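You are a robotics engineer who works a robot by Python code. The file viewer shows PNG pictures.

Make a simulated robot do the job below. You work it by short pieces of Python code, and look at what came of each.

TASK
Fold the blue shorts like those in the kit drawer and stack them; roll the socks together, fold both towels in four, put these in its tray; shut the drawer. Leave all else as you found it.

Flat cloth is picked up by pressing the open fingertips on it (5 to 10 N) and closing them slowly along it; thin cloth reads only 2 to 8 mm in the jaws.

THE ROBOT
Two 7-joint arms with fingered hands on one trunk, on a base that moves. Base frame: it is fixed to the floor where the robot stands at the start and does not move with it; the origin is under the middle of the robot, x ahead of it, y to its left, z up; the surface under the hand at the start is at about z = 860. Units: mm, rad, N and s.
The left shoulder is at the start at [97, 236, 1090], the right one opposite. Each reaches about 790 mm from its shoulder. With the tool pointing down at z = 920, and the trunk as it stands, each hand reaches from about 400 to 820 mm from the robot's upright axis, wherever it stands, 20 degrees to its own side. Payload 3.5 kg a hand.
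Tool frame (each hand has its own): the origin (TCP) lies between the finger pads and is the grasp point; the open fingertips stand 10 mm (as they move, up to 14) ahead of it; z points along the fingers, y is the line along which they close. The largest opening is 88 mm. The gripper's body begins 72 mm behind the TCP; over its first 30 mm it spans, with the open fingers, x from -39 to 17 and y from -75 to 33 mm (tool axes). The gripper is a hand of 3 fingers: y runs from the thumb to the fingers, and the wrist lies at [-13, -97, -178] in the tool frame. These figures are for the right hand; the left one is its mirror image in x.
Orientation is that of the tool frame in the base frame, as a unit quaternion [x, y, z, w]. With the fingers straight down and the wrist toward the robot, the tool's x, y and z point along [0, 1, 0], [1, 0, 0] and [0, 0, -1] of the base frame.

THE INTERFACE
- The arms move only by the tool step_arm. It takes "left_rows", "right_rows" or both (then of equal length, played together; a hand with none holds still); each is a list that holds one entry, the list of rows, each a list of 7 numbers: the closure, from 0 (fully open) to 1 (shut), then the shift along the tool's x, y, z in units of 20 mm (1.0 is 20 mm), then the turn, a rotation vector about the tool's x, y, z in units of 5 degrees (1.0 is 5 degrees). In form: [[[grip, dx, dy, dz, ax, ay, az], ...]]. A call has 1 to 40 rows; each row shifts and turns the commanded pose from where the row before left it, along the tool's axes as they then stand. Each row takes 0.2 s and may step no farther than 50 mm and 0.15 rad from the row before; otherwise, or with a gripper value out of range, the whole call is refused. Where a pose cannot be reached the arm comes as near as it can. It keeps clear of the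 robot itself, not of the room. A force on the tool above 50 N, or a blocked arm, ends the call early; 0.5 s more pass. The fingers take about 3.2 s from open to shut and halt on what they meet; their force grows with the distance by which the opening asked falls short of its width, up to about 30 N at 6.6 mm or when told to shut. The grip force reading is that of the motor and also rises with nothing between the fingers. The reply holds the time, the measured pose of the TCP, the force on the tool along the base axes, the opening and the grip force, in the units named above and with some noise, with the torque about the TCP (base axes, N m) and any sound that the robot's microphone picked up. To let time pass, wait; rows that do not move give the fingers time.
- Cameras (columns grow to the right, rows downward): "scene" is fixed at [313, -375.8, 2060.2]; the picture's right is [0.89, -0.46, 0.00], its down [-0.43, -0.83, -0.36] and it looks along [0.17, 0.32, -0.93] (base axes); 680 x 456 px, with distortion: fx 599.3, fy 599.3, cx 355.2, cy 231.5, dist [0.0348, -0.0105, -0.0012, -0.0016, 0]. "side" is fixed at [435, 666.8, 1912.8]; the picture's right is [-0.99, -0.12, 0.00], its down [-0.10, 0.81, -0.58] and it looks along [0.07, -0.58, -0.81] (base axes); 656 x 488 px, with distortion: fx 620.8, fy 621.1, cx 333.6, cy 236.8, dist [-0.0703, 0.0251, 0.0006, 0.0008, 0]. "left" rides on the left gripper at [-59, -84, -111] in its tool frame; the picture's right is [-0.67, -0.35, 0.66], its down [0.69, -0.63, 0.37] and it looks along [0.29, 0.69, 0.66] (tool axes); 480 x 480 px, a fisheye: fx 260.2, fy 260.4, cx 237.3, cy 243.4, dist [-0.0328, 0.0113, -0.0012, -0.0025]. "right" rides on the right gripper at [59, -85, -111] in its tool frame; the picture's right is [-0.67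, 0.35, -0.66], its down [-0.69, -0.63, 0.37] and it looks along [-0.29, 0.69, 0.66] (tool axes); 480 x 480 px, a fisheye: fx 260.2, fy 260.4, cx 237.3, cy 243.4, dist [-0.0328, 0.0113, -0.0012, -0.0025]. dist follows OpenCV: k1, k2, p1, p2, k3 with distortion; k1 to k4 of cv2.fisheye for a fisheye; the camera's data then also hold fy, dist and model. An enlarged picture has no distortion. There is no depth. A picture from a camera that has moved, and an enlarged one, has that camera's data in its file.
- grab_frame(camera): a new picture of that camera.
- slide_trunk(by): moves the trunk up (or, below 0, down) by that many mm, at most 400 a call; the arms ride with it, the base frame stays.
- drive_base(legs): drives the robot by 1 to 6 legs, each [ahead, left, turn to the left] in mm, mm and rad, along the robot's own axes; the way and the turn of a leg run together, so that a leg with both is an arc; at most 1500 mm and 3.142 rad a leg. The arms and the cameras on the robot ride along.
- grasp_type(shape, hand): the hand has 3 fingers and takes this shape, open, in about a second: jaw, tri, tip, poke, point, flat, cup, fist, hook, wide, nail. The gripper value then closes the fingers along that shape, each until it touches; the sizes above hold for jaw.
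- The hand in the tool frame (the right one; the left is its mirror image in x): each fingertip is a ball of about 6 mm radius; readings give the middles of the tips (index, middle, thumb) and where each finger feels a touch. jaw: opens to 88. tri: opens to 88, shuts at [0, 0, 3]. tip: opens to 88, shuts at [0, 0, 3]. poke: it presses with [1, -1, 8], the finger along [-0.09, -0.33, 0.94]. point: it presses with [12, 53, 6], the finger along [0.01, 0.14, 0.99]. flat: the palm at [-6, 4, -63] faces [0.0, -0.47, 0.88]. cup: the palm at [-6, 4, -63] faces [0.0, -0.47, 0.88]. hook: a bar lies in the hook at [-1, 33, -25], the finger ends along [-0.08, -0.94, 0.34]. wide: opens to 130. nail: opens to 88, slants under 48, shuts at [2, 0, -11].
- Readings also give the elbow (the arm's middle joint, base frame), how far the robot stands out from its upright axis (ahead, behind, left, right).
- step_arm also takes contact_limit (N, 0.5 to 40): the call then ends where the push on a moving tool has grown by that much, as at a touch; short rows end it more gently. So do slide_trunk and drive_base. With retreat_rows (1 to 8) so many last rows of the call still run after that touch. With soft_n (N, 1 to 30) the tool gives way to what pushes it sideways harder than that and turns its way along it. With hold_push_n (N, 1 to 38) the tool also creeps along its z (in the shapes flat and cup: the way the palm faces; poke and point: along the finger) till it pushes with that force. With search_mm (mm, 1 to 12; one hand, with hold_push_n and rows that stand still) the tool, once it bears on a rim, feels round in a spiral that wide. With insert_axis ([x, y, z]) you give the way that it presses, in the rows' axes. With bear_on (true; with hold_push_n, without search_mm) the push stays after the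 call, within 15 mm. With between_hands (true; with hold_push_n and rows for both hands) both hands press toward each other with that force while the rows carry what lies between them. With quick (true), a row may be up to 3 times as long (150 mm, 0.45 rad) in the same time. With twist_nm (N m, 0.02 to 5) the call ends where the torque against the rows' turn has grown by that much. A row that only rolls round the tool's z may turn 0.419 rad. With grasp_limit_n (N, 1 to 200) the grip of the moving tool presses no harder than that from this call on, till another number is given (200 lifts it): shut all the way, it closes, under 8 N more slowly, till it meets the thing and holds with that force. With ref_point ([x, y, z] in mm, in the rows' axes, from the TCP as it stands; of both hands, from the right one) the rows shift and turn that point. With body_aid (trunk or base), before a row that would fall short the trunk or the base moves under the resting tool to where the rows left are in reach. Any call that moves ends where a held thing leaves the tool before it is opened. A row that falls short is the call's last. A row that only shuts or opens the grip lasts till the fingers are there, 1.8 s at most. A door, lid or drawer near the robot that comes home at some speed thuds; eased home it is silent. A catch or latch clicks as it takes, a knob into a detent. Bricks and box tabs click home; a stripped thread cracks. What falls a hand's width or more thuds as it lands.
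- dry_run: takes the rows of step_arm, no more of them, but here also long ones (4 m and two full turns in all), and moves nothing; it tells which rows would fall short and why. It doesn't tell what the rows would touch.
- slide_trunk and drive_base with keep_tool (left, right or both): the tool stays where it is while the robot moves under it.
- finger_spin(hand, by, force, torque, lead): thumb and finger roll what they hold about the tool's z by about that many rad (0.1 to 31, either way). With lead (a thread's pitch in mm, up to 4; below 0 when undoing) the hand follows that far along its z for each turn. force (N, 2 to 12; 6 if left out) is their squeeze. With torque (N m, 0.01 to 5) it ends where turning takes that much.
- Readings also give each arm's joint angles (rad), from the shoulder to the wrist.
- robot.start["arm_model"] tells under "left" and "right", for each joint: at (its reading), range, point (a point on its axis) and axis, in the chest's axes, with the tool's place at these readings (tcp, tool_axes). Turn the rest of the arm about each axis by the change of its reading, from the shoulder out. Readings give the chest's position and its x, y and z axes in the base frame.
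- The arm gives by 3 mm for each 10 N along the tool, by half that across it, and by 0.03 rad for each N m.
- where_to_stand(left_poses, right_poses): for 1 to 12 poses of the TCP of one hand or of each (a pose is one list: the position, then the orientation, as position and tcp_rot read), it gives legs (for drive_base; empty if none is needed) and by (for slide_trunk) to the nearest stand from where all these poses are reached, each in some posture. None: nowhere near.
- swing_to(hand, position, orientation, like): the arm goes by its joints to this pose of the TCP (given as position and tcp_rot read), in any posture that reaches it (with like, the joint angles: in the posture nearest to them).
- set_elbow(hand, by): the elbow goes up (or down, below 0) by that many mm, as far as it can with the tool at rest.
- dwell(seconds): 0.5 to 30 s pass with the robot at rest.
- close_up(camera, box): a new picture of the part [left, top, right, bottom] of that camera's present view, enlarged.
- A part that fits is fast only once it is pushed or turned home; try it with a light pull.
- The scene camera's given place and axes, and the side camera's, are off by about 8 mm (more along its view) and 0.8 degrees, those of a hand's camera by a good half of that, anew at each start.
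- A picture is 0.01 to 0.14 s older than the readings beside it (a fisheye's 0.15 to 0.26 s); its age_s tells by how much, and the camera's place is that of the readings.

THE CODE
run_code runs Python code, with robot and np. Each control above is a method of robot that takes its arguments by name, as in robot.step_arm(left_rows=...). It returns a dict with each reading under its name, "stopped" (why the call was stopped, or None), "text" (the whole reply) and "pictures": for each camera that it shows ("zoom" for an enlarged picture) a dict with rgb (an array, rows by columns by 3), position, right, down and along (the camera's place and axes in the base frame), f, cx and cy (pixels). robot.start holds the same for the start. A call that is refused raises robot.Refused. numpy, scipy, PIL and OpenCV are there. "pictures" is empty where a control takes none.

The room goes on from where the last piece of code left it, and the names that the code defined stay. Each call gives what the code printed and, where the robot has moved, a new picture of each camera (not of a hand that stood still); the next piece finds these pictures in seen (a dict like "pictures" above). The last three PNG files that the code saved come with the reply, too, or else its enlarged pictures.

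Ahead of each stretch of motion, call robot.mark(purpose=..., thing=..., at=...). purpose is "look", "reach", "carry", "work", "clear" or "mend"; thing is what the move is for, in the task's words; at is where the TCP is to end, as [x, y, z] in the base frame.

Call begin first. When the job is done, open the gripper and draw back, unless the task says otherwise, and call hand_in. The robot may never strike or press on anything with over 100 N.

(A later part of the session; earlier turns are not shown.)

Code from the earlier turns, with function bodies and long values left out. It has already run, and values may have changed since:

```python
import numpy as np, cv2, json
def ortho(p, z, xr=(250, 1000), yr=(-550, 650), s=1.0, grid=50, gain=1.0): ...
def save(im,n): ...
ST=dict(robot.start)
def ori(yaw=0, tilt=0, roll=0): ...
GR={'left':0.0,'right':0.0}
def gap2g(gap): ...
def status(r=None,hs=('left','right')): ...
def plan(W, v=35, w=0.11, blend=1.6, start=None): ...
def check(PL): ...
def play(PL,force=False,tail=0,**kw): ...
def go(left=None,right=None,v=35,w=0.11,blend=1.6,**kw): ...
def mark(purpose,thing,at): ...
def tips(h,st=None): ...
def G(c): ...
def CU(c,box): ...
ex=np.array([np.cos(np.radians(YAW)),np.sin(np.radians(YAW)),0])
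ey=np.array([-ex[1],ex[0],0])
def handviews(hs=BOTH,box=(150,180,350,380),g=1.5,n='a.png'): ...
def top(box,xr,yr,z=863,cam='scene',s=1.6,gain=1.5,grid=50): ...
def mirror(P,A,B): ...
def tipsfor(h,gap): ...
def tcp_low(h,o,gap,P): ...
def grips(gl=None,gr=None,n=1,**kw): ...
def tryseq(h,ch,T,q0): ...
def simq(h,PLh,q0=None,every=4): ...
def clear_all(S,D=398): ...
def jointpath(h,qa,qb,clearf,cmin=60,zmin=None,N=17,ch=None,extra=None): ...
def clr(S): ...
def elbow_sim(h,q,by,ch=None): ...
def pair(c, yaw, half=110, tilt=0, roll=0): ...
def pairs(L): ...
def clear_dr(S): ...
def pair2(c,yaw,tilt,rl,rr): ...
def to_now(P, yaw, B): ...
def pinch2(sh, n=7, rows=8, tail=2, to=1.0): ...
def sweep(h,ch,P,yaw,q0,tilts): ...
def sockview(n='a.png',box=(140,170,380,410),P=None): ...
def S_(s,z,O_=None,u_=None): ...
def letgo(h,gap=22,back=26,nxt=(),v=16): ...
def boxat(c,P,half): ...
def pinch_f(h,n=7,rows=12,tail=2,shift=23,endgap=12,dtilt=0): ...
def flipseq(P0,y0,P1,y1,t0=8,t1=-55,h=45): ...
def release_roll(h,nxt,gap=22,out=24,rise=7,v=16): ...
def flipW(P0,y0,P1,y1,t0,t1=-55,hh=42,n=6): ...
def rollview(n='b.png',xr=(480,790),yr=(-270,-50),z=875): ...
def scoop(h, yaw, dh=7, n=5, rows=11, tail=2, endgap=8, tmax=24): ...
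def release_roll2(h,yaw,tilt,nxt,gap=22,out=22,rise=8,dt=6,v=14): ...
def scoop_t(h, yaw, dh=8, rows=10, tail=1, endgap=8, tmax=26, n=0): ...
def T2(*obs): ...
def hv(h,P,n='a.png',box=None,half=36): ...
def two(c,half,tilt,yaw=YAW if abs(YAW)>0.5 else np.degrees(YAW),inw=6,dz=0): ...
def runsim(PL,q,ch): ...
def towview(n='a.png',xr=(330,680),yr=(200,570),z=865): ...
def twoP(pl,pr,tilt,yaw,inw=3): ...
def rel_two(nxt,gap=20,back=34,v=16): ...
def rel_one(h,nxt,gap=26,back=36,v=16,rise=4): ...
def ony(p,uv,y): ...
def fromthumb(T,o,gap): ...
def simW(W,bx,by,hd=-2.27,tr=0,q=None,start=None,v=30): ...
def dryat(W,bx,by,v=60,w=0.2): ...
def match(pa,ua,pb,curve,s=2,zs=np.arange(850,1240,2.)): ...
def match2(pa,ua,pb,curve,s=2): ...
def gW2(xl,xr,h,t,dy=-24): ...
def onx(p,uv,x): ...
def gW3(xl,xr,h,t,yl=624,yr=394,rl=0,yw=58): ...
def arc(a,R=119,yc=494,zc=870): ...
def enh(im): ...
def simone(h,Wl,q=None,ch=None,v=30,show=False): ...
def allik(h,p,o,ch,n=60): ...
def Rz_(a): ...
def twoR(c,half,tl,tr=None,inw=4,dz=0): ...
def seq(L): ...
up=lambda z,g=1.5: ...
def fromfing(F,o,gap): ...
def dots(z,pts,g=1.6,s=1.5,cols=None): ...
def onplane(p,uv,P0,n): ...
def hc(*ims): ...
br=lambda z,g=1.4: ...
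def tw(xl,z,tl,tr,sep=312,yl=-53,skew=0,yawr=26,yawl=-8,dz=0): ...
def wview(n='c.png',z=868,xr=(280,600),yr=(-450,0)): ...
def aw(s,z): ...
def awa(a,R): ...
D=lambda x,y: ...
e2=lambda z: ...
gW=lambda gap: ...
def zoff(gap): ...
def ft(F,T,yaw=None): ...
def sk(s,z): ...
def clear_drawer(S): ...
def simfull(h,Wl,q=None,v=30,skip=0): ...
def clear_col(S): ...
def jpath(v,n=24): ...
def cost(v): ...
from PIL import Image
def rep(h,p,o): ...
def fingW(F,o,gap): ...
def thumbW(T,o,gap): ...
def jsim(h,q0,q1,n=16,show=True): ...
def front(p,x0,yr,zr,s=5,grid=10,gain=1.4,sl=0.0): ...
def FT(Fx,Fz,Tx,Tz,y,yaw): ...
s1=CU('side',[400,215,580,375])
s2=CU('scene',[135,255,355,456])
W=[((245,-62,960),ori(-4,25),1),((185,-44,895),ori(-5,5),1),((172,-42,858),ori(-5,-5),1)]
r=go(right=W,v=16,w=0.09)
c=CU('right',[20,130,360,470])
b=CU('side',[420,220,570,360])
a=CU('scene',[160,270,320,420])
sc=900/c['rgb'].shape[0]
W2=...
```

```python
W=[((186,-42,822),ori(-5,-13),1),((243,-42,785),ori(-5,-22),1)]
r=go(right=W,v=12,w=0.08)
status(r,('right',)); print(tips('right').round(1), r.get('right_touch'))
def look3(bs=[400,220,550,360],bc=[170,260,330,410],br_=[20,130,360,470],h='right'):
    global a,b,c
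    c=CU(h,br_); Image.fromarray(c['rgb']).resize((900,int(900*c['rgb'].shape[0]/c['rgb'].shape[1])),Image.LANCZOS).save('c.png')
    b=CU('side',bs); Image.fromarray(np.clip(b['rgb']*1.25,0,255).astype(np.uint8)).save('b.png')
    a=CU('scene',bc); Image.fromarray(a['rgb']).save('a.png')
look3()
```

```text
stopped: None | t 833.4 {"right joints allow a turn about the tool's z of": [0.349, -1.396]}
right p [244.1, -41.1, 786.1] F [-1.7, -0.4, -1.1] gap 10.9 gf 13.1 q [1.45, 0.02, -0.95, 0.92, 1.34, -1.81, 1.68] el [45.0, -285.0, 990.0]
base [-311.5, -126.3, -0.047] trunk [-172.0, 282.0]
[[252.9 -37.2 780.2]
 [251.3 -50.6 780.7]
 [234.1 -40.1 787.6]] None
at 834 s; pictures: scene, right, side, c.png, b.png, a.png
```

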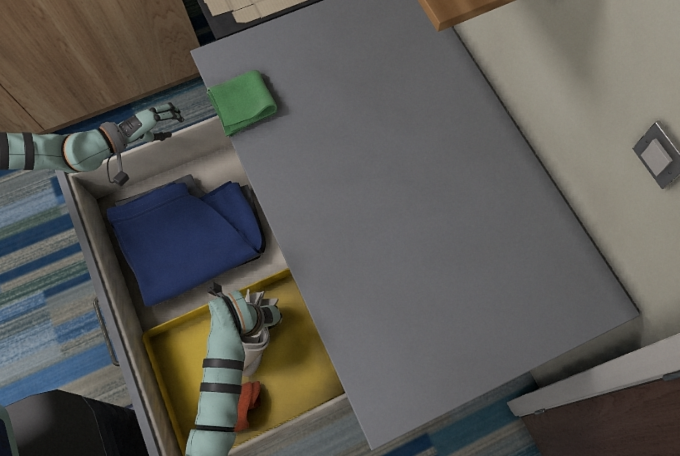

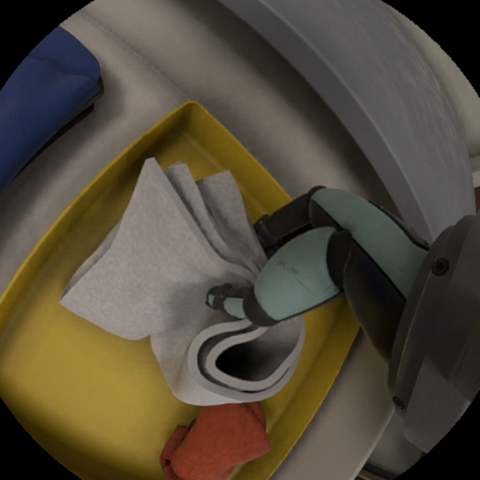

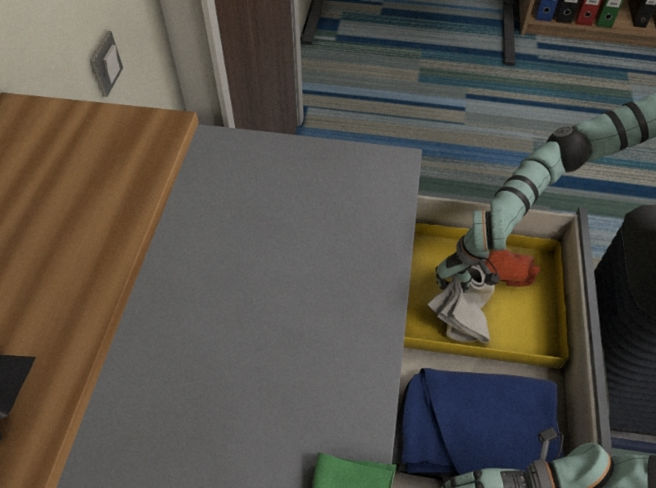

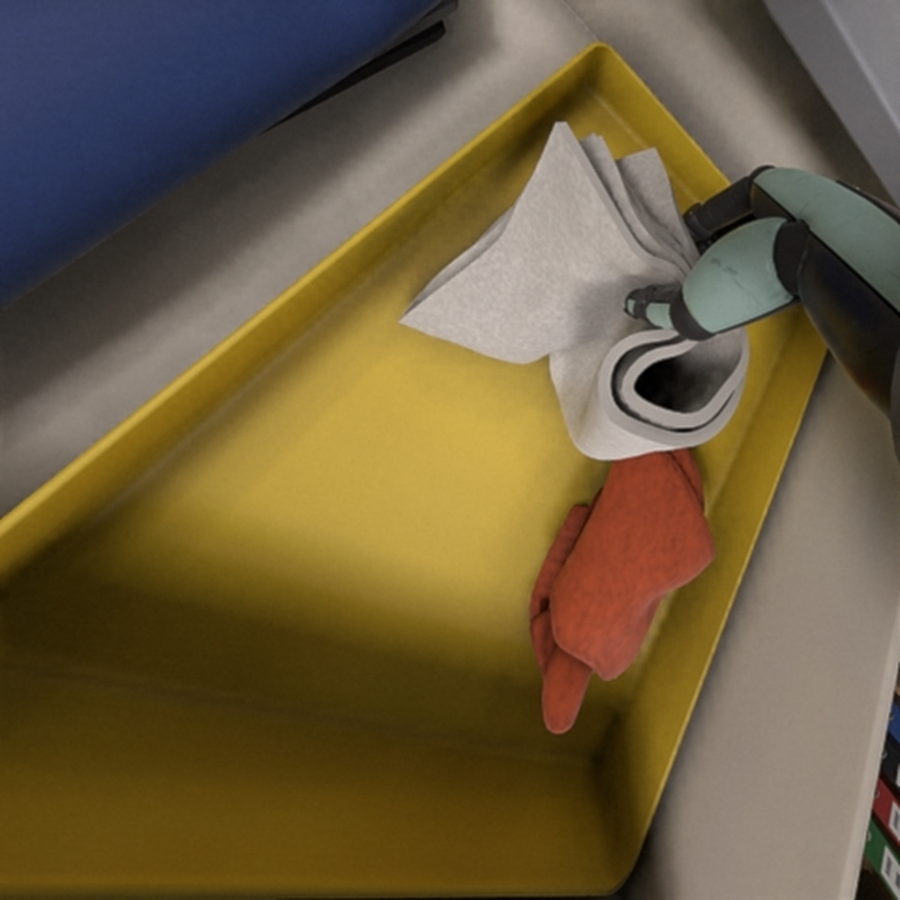

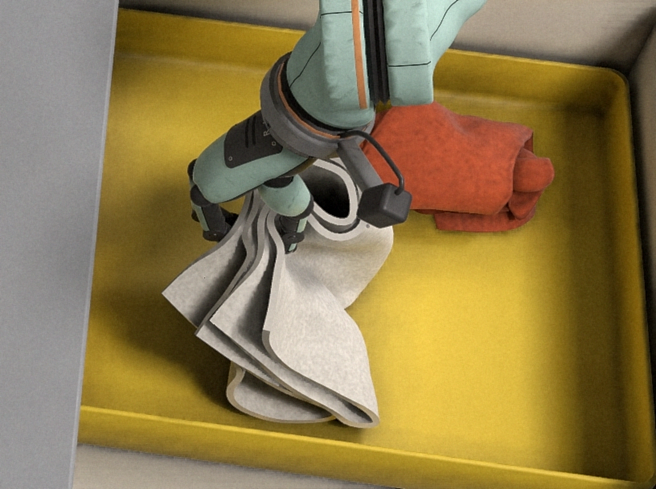

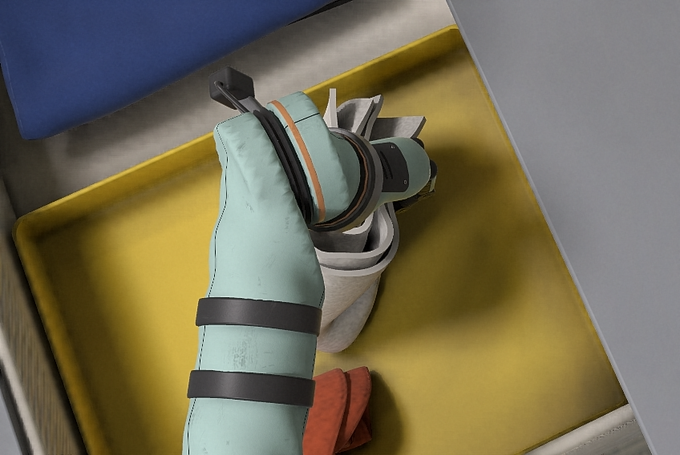

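```python
W=[((278,-44,760),ori(-5,-17),1),((297,-50,733),ori(-5,-10),1)]
print(simfull('right',W))
r=go(right=W,v=11,w=0.08)
status(r,('right',)); print(tips('right').round(1), r.get('right_touch'))
look3([385,220,535,360],[180,255,340,405])
```

```text
(array([ 1.46, -0.07, -1.08,  0.6 ,  1.05, -1.36,  1.47]), {'marg': 0.33, 'err': 0.2, 'drawer': 111, 'env': 25, 'jump': 0.13, 'n': 5})
stopped: None | t 837.1 {"right joints allow a turn about the tool's z of": [0.175, -1.047]}
right p [296.6, -50.0, 732.8] F [-1.8, -0.2, -1.3] gap 10.5 gf 13.2 q [1.5, -0.02, -1.26, 0.65, 1.2, -1.33, 1.53] el [39.0, -265.0, 997.0]
base [-311.5, -126.3, -0.047] trunk [-172.0, 282.0]
[[305.6 -46.4 728. ]
 [305.2 -59.5 728.1]
 [286.5 -49.  732.1]] None
at 837 s; pictures: scene, right, side, c.png, b.png, a.png
```

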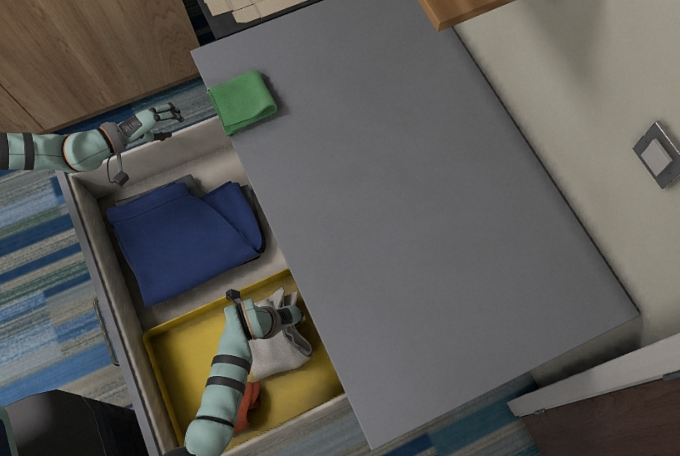

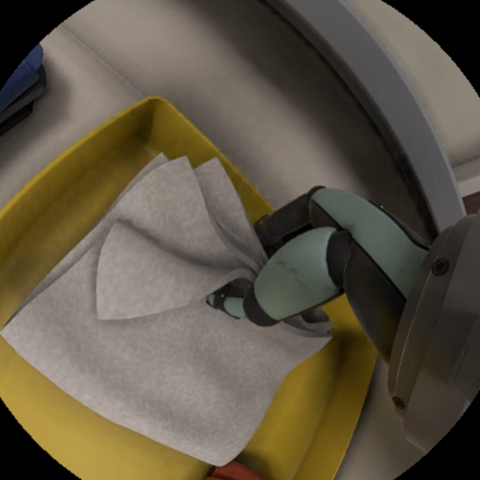

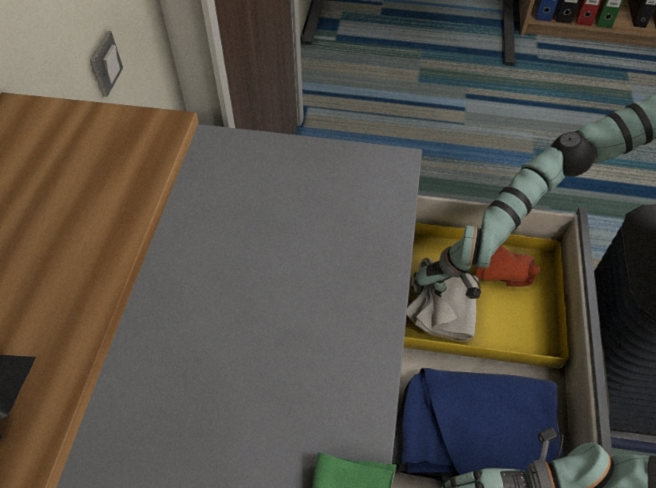

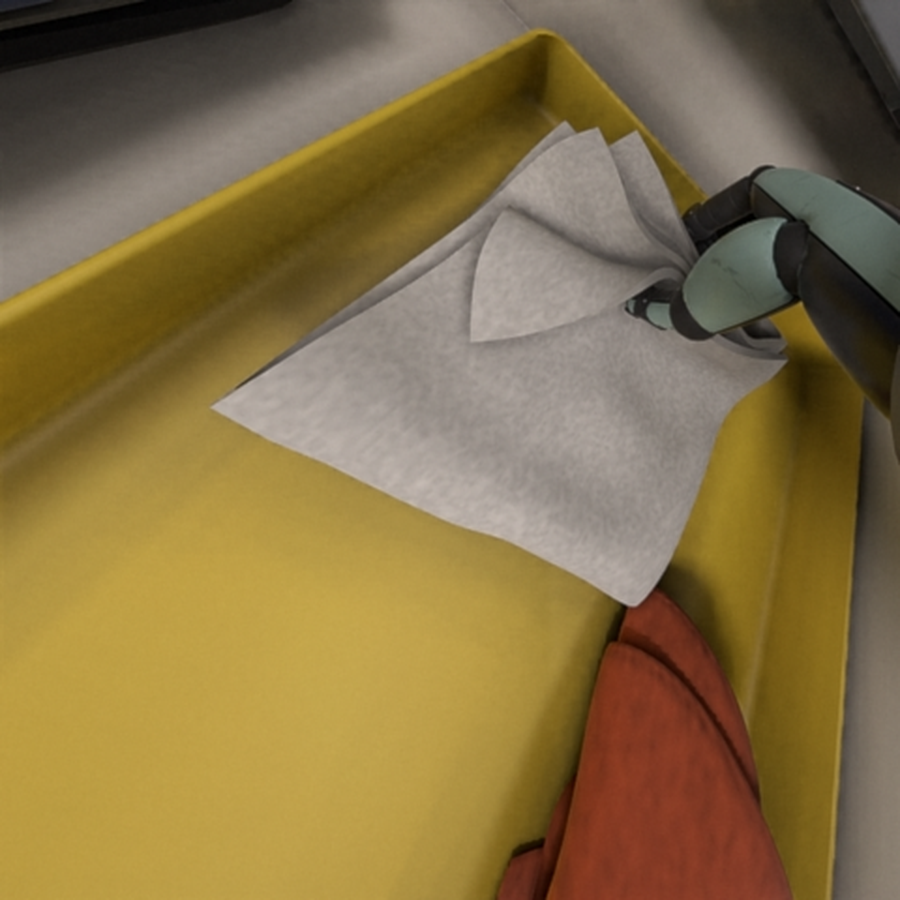

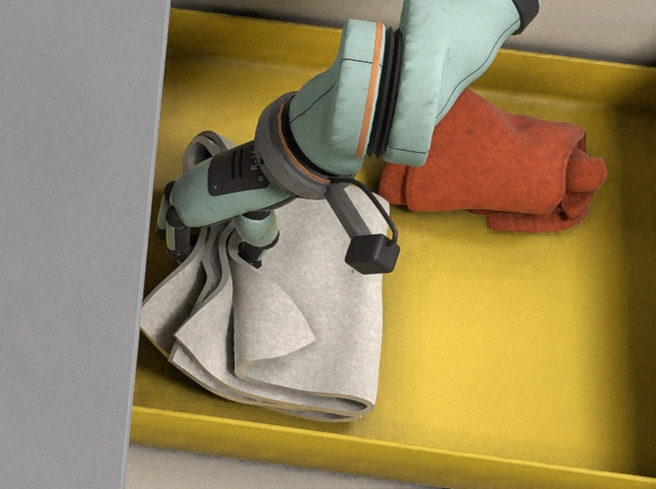

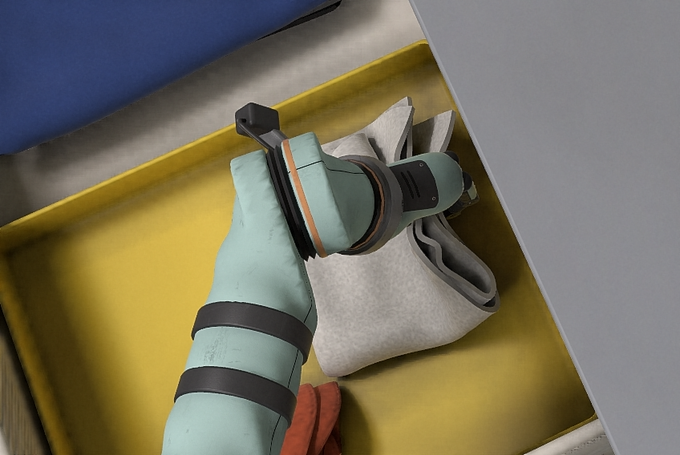

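```python
KF=[(311,729,286.5,732),(318,731,287,732),(325,735,288,732),(331,741,289.5,732),(336,748,292,731.5),(340,755,296,731),(343,761,301,730),(346,766,307,729),(348,770,313,729)]
PL=[FT(*k,-53,-5) for k in KF]
# split turns so no row exceeds the limit
PL=plan({'right':PL},v=9,w=0.12,blend=0.8)['right']
print(len(PL),[round(g,2) for _,_,g in PL]); print(simfull('right',PL[2::3]+PL[-1:]),check({'right':PL}))
mark('clear','white towel',PL[-1][0])
r=play({'right':PL},contact_limit=10)
status(r,('right',)); print(tips('right').round(1), r.get('right_touch'))
look3([385,220,535,360],[180,255,340,405])
```

```text
11 [0.9, 0.85, 0.81, 0.76, 0.73, 0.71, 0.69, 0.69, 0.68, 0.68, 0.68]
(array([ 1.36, -0.09, -1.71,  0.75,  0.16, -1.52,  2.56]), {'marg': 0.31, 'err': 0.2, 'drawer': 45, 'env': 29, 'jump': 0.09, 'n': 15}) ['every row is in reach']
stopped: None | t 839.8 {"right joints allow a turn about the tool's z of": [0.175, -2.443]}
right p [327.5, -50.5, 751.5] F [0.4, 0.7, 0.8] gap 40.8 gf 0.1 q [1.33, -0.07, -1.64, 0.8, 0.11, -1.55, 2.53] el [12.0, -268.0, 939.0]
base [-311.5, -126.3, -0.047] trunk [-172.0, 282.0]
[[347.1 -47.1 769.5]
 [346.7 -61.8 769.2]
 [311.7 -48.6 729.4]] None
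at 840 s; pictures: scene, right, side, c.png, b.png, a.png
```

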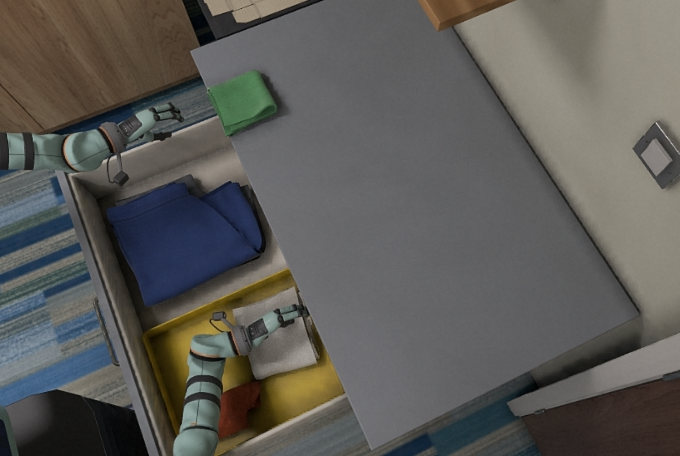

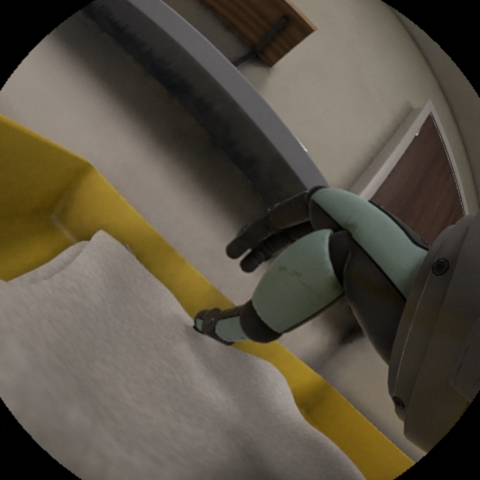

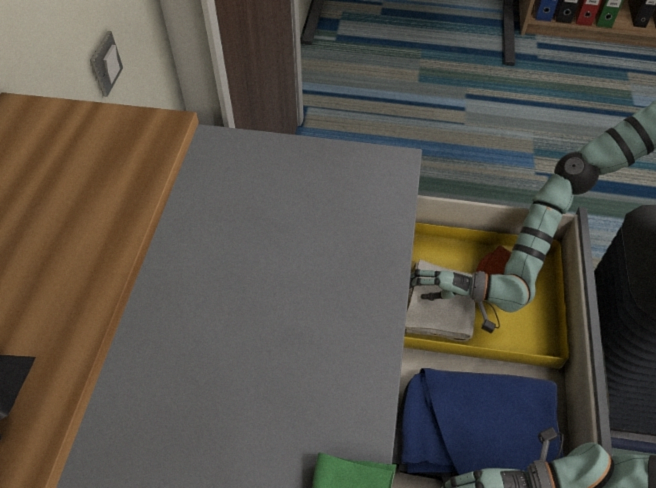

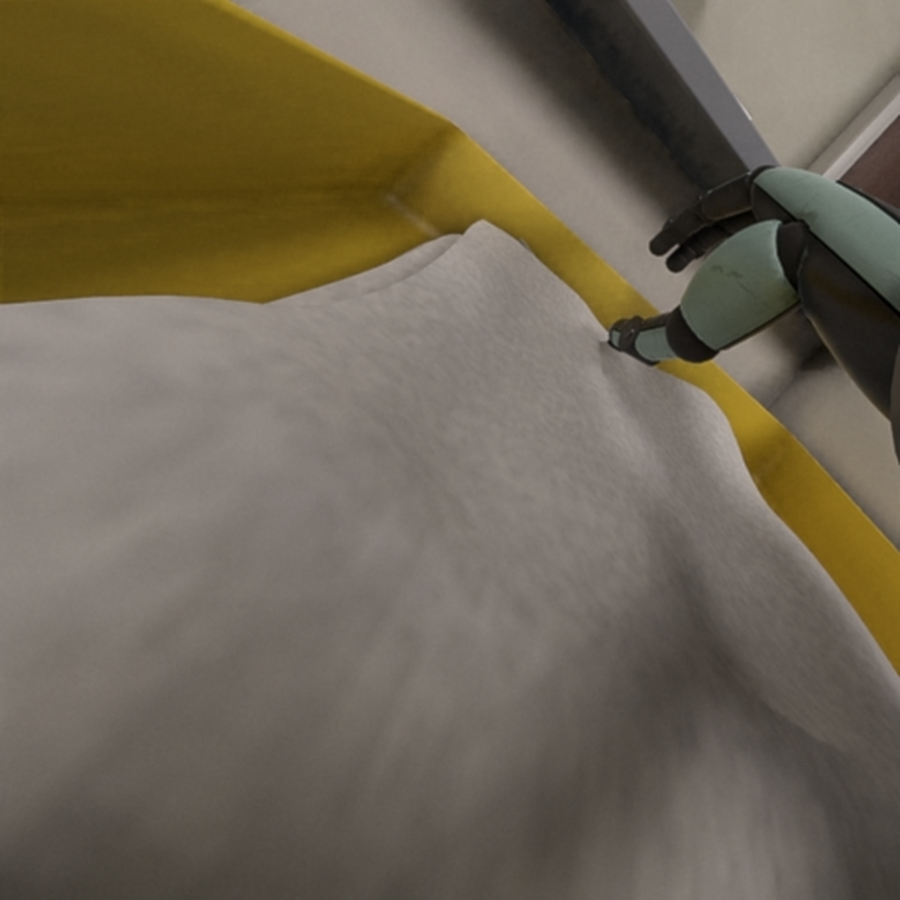

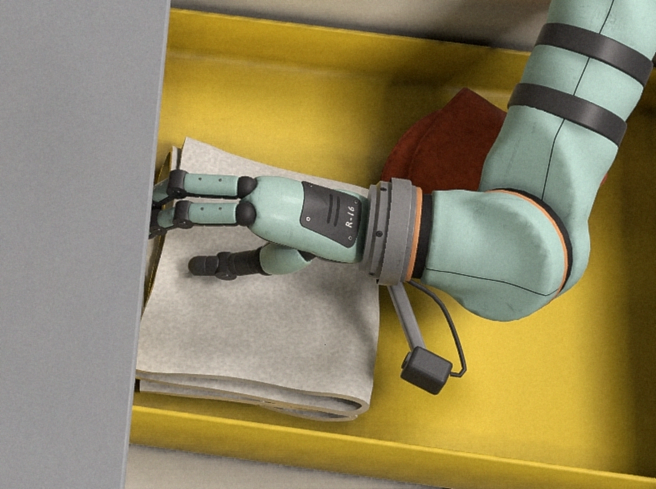

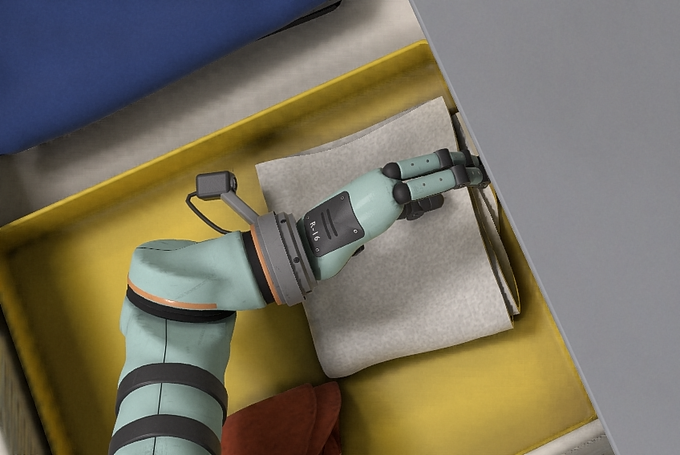

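```python
a=CU('scene',[190,55,300,150]); b=CU('side',[295,430,415,488]); g=G('left'); print(g['position'])
Image.fromarray(ortho(a,876,(330,530),(330,540),4,20,1.3)).save('a.png')
Image.fromarray(g['rgb']).resize((960,960),Image.LANCZOS).save('b.png')
Image.fromarray(front(g,372,(330,540),(800,930),5)).save('c.png')
```

```text
[153.90623307 331.35466893 948.49593336]
at 840 s; pictures: a.png, b.png, c.png
```

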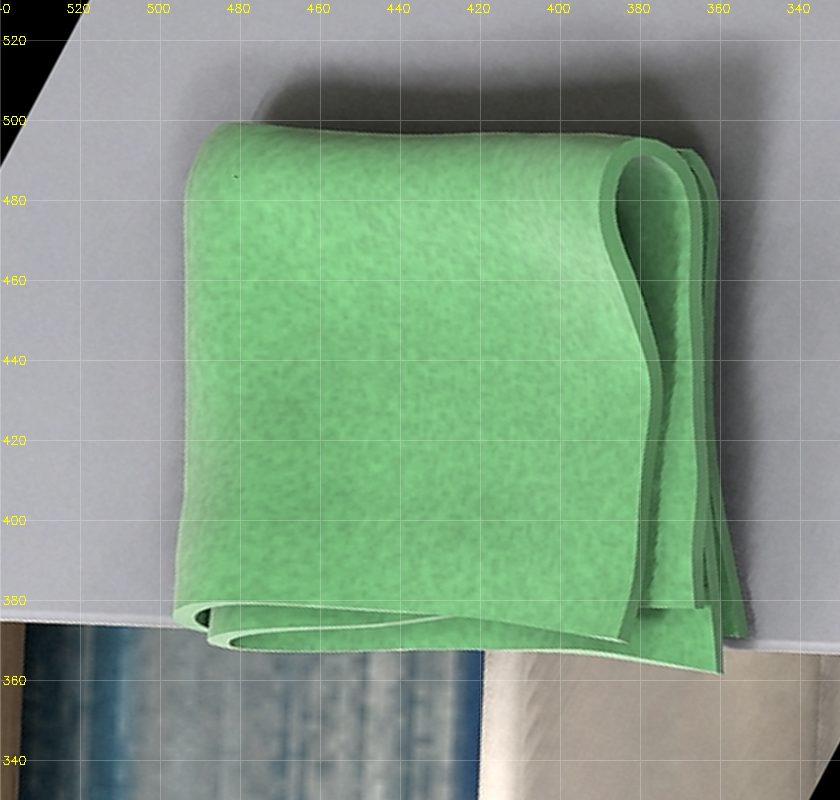

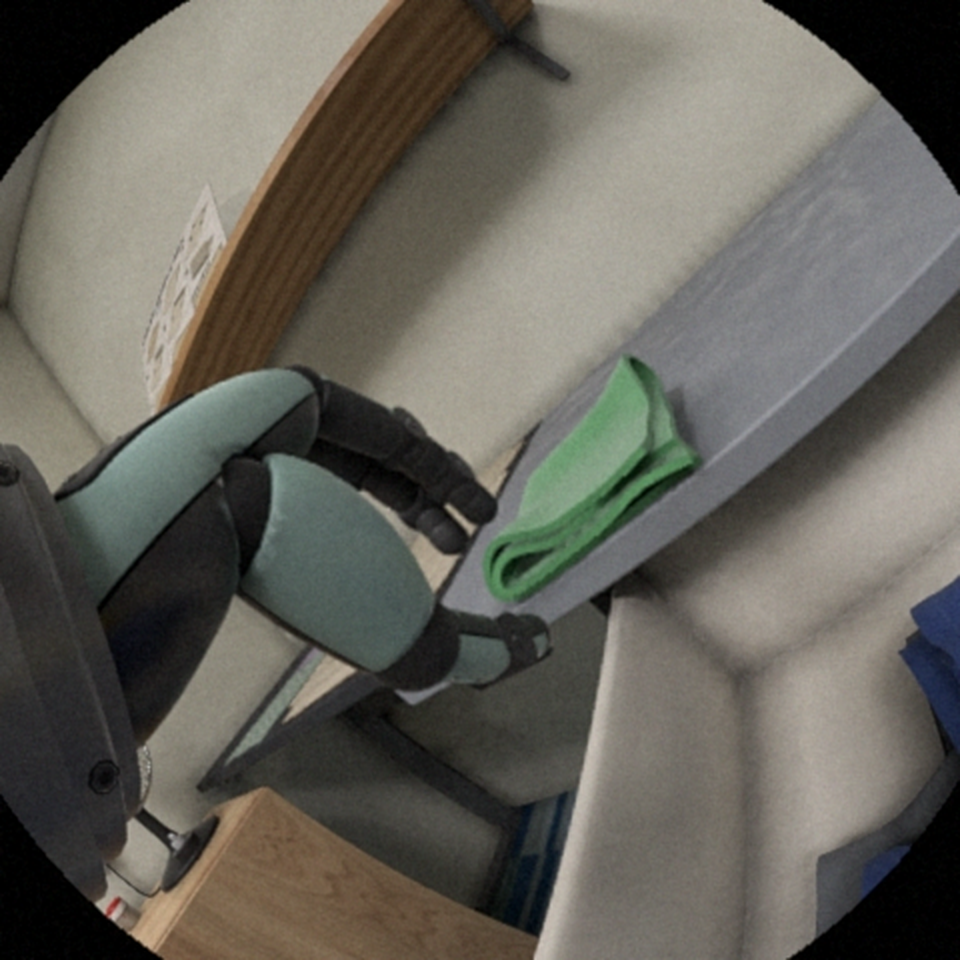

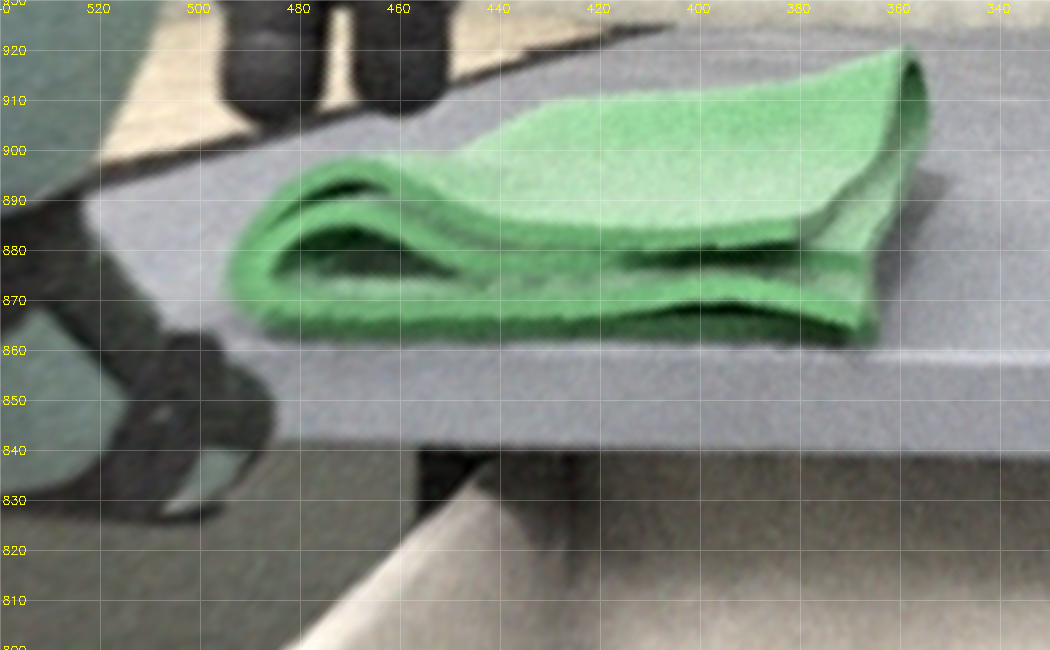

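```python
s2=CU('scene',[50,95,250,225]); s1=CU('side',[390,400,620,488])
ims=[]
for z in (815,830):
    ims.append(hc(ortho(s2,z,(-50,420),(380,540),2,20,1.3),ortho(g,z,(-50,420),(380,540),2,20,1.3),ortho(s1,z,(-50,420),(380,540),2,20,1.3)))
save(hc(*ims),'a.png')
```

```text
at 840 s; pictures: a.png
```

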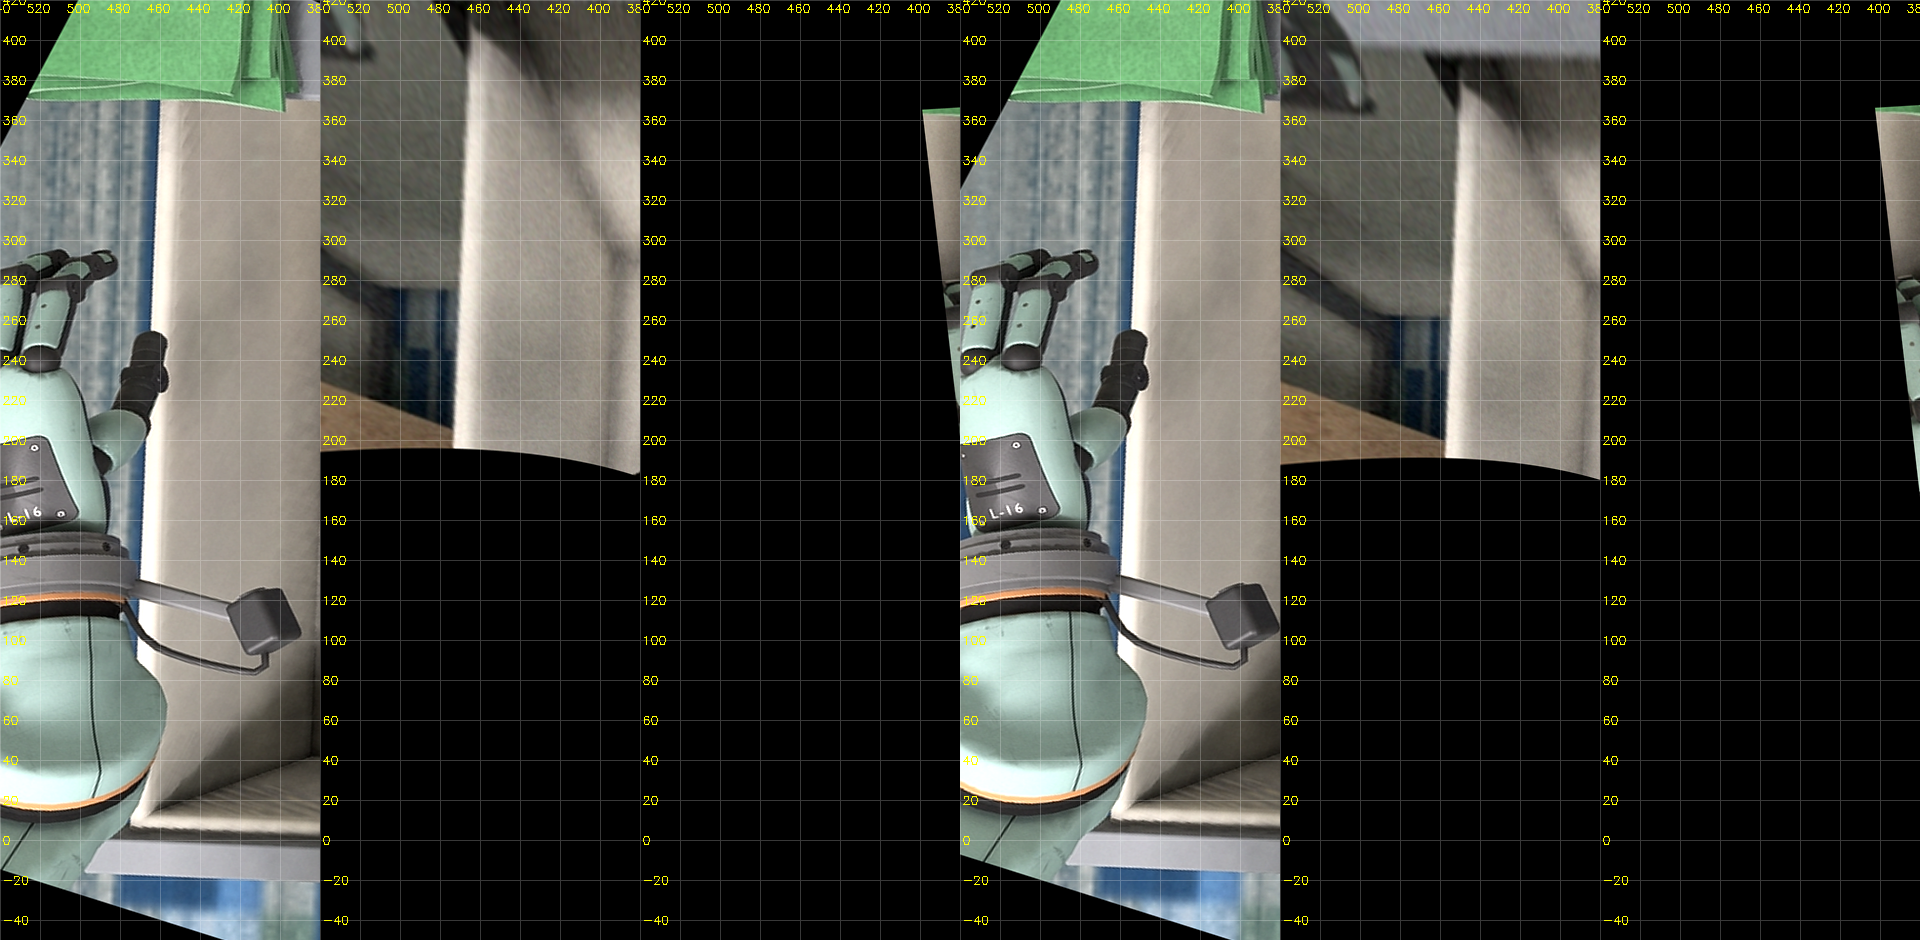

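```python
def clear_drawer(S):
    P=S[:,:3]; a=P@ex; b=P@ey; z=P[:,2]; d=[]
    for (a0,a1,b0,b1,z1) in ((-34,-6,-266,490,833),(-20,380,-248,-226,831),(-20,380,452,465,831)):
        dd=np.sqrt(np.maximum(0,np.maximum(a0-a,a-a1))**2+np.maximum(0,np.maximum(b0-b,b-b1))**2+np.maximum(0,np.maximum(660-z,z-z1))**2)-S[:,3]; d.append(dd)
    return np.min(d,0)
def FTL(Fx,Fz,Tx,Tz,y,yaw):
    F=np.array([Fx,y,Fz],float); T=np.array([Tx,y-(Fx-Tx)*np.tan(np.radians(yaw)),Tz],float); return ftL(F,T,yaw)
def ftL(F,T,yaw):
    F=np.array(F,float);T=np.array(T,float); d=F-T; L=np.linalg.norm(d); o=ori(yaw,np.degrees(np.arcsin(d[2]/L)))
    return ((F+T)/2-o.apply([1,0,2.5]),o,float(np.clip(gap2g(L-12),0,1)))
Wg=[FTL(375,906,322,843,416,12),FTL(404,897,351,834,423,12),FTL(404,878,351,815,423,12),FTL(377,878,348,838,417,12),FTL(377.5,884,363,868,417,12)]
print(simfull('left',Wg))
qg=simfull('left',Wg)[0]
def lay(yaw,pts): return [(p,ori(yaw,t),1) for p,t in pts]
up_=[((360,405,920),ori(12,42),1),((310,360,965),ori(10,30),1)]
A=up_+lay(10,[((170,120,930),10),((55,-10,850),-5),((50,-10,810),-12),((105,-10,770),-20),((140,-12,735),-12)])
B=up_+[((200,200,940),ori(-35,15),1)]+lay(-80,[((98,45,870),0),((95,35,810),-12),((95,-15,770),-20),((95,-55,735),-12)])
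for nm,Wx in (('fwd',A),('side',B)):
    for k in range(2,len(Wx)+1): print(nm,k,simfull('left',Wx[:k],q=qg))
    print(check(plan({'left':Wg+Wx},30)))
```

```text
(array([ 0.55,  1.28, -0.5 ,  1.29, -0.55, -0.36,  2.13]), {'marg': 0.64, 'err': 0.2, 'drawer': 22, 'env': 47, 'jump': 0.31, 'n': 9})
fwd 2 (array([ 1.  ,  1.8 , -1.05,  1.76,  0.61, -0.51,  1.58]), {'marg': 0.76, 'err': 0.1, 'drawer': 57, 'env': 69, 'jump': 0.25, 'n': 6})
fwd 3 (array([ 1.23,  1.55, -1.02,  2.46,  1.27, -1.67,  2.08]), {'marg': 0.05, 'err': 0.1, 'drawer': 57, 'env': 69, 'jump': 0.25, 'n': 16})
fwd 4 (array([ 1.01,  0.8 , -0.95,  2.49,  1.92, -2.83,  2.98]), {'marg': 0.02, 'err': 17.1, 'drawer': 15, 'env': 70, 'jump': 0.66, 'n': 22})
fwd 5 (array([ 0.75,  0.72, -0.8 ,  2.47,  1.81, -2.84,  2.8 ]), {'marg': 0.02, 'err': 17.0, 'drawer': 8, 'env': 70, 'jump': 1.09, 'n': 23})
fwd 6 (array([ 0.55,  0.39, -0.45,  2.15,  1.53, -2.78,  2.19]), {'marg': 0.02, 'err': 17.0, 'drawer': -13, 'env': 70, 'jump': 0.71, 'n': 26})
fwd 7 (array([ 0.52,  0.4 , -0.52,  2.04,  0.99, -2.28,  1.78]), {'marg': 0.02, 'err': 17.0, 'drawer': -14, 'env': 70, 'jump': 1.09, 'n': 27})
['left hand would fall short: row 23, 24, 25, 26 (row 23: joint 4, 6 at its end (1 is at the shoulder); short by 17.0 mm and 0.017 rad; the last pose is in reach with the trunk moved by -100.0 mm; with body_aid the robot looks for a place from which the rows are in reach)']
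side 2 (array([ 1.  ,  1.8 , -1.05,  1.76,  0.61, -0.51,  1.58]), {'marg': 0.76, 'err': 0.1, 'drawer': 57, 'env': 69, 'jump': 0.25, 'n': 6})
side 3 (array([ 1.16,  1.92, -1.18,  2.06,  2.16, -0.38, -0.27]), {'marg': 0.45, 'err': 0.1, 'drawer': 57, 'env': 69, 'jump': 0.27, 'n': 17})
side 4 (array([ 1.26,  1.54, -1.22,  2.25,  2.03, -0.84, -0.27]), {'marg': 0.26, 'err': 0.2, 'drawer': 58, 'env': 70, 'jump': 0.27, 'n': 27})
side 5 (array([ 1.31,  1.34, -1.36,  2.21,  1.73, -1.  ,  0.07]), {'marg': 0.27, 'err': 0.3, 'drawer': 58, 'env': 70, 'jump': 0.28, 'n': 29})
side 6 (array([ 1.37,  1.05, -1.46,  2.1 ,  1.6 , -1.16,  0.36]), {'marg': 0.27, 'err': 0.2, 'drawer': 58, 'env': 70, 'jump': 0.27, 'n': 32})
side 7 (array([ 1.25,  0.96, -1.43,  2.03,  1.42, -1.01,  0.33]), {'marg': 0.27, 'err': 0.2, 'drawer': 22, 'env': 70, 'jump': 0.28, 'n': 33})
['left hand would fall short: row 29, 30, 31, 32, 33 (row 29: the arm would meet the other arm; short by 27.0 mm and 0.07 rad; the last pose is in reach with the trunk moved by -100.0 mm; with body_aid the robot looks for a place from which the rows are in reach)']
at 840 s; pictures: scene, side
```

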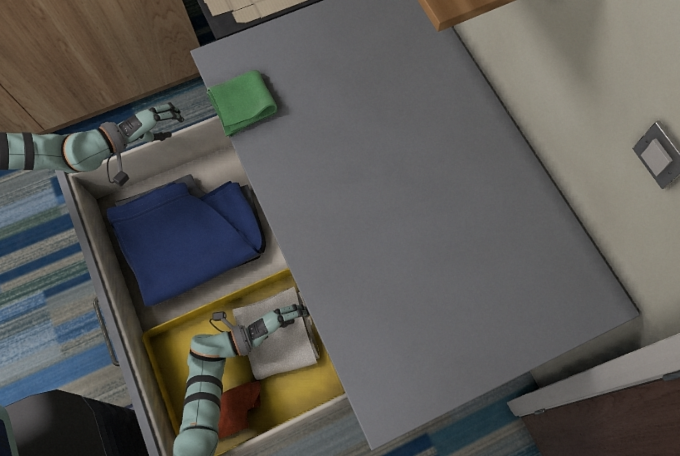

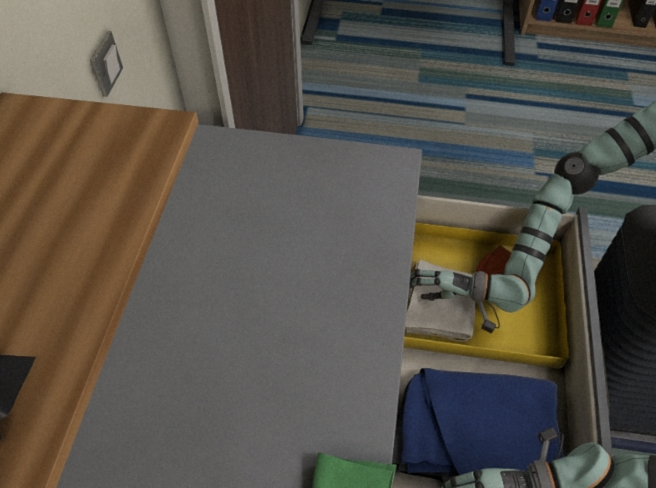

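```python
gR=GR['right']
WR=[((292,-54,785),ori(-5,45),gR),((245,-120,900),ori(-3,40),0.5),((190,-400,985),ori(0,35),0.4)]
WL=[FTL(330,918,280,862,408,12),FTL(375,906,322,843,416,12),FTL(403,897,350,834,421,12)]
print(simfull('right',WR),simfull('left',WL))
PLr=plan({'right':WR},32,0.1)['right']; PLL=plan({'left':WL},9,0.05)['left']; print(len(PLr),len(PLL))
PLx=plan({'right':WR,'left':WL},30,0.1)
print(len(PLx['left']),check(PLx))
for i,(p,o,g) in enumerate(PLx['left']): print(i,p.round(),round(g,2),PLx['right'][i][0].round())
```

```text
(array([ 1.19,  1.64, -1.07,  2.49,  0.58, -1.27,  2.  ]), {'marg': 0.02, 'err': 0.3, 'drawer': 26, 'env': 74, 'jump': 0.23, 'n': 18}) (array([ 0.56,  1.22, -0.49,  1.23, -0.76, -0.35,  2.28]), {'marg': 0.61, 'err': 0.1, 'drawer': 33, 'env': 50, 'jump': 0.13, 'n': 7})
17 15
18 ['every row is in reach']
0 [276. 410. 911.] 0.27 [320. -51. 758.]
1 [294. 404. 898.] 0.27 [302. -54. 777.]
2 [308. 402. 890.] 0.19 [287. -62. 799.]
3 [318. 404. 887.] 0.19 [276. -76. 823.]
4 [327. 405. 883.] 0.19 [267. -90. 847.]
5 [336. 407. 880.] 0.19 [ 257. -104.  871.]
6 [344. 409. 877.] 0.19 [ 247. -119.  894.]
7 [349. 409. 875.] 0.19 [ 241. -143.  907.]
8 [352. 410. 875.] 0.19 [ 235. -171.  915.]
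9 [355. 410. 874.] 0.19 [ 230. -198.  924.]
10 [357. 411. 873.] 0.19 [ 224. -226.  932.]
11 [360. 411. 872.] 0.19 [ 219. -254.  941.]
12 [363. 412. 871.] 0.19 [ 213. -282.  949.]
13 [366. 412. 870.] 0.19 [ 208. -310.  958.]
14 [369. 413. 869.] 0.19 [ 202. -338.  966.]
15 [371. 413. 868.] 0.19 [ 197. -365.  974.]
16 [374. 414. 867.] 0.19 [ 192. -391.  982.]
17 [375. 414. 867.] 0.19 [ 190. -400.  985.]
at 840 s; pictures: scene, side
```

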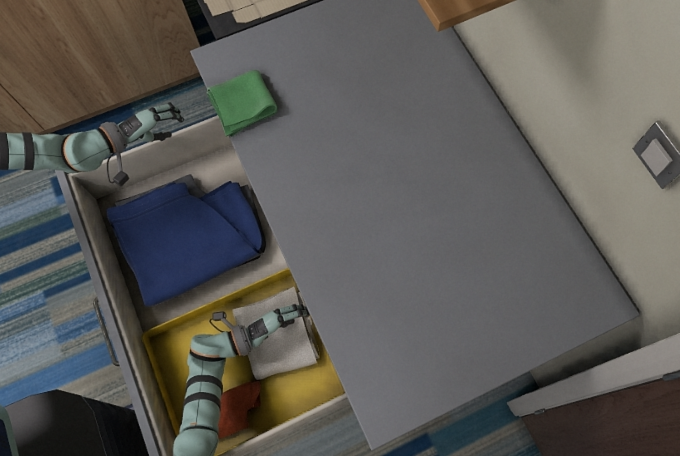

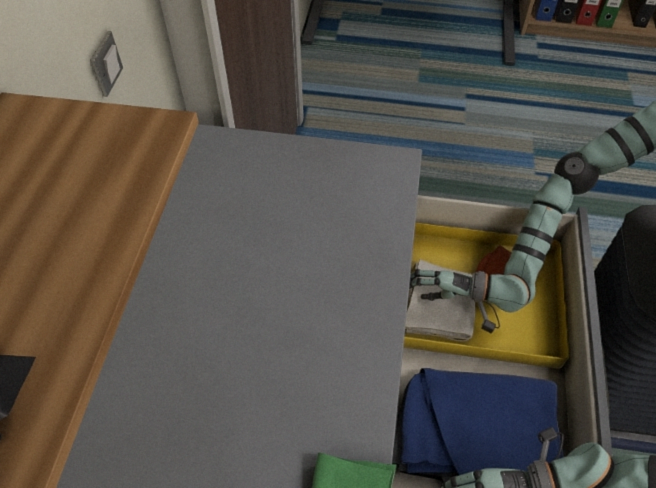

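```python
WR[-1]=((265,-345,985),ori(0,38),0.4); WR[1]=((255,-115,900),ori(-3,40),0.5)
print(simfull('right',WR))
P3=FTL(403,878,350,815,421,12)
mark('reach','green towel',P3[0])
r=go(right=WR,left=WL,v=30,w=0.1)
status(r); print(tips('left').round(1))
c=CU('left',[140,160,380,400]); Image.fromarray(front(c,372,(330,540),(790,920),5)).save('a.png')
b=CU('side',[390,215,580,375]); Image.fromarray(np.clip(b['rgb']*1.25,0,255).astype(np.uint8)).save('b.png')
a=CU('scene',[135,255,355,456]); Image.fromarray(a['rgb']).save('c.png')
```

```text
(array([ 1.35,  1.3 , -1.17,  2.24,  0.58, -1.4 ,  1.99]), {'marg': 0.27, 'err': 0.2, 'drawer': 26, 'env': 74, 'jump': 0.23, 'n': 16})
stopped: None | t 844.2 {"left joints allow a turn about the tool's z of": [0.0, -2.967], "right joints allow a turn about the tool's z of": [1.92, -1.047]}
left p [374.1, 413.7, 867.3] F [2.3, 1.1, 0.2] gap 71.1 gf 0.1 q [0.53, 1.22, -0.46, 1.25, -0.76, -0.34, 2.27] el [-103.0, 370.0, 986.0]
right p [265.7, -343.9, 985.7] F [1.3, 0.8, 0.3] gap 77.9 gf 0.1 q [1.28, 1.28, -1.07, 2.25, 0.6, -1.44, 1.94] el [-52.0, -613.0, 1086.0]
base [-311.5, -126.3, -0.047] trunk [-172.0, 282.0]
[[405.2 414.8 896.5]
 [401.  429.1 896.3]
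 [348.6 408.5 833.8]]
at 844 s; pictures: scene, right, left, side, a.png, b.png, c.png
```

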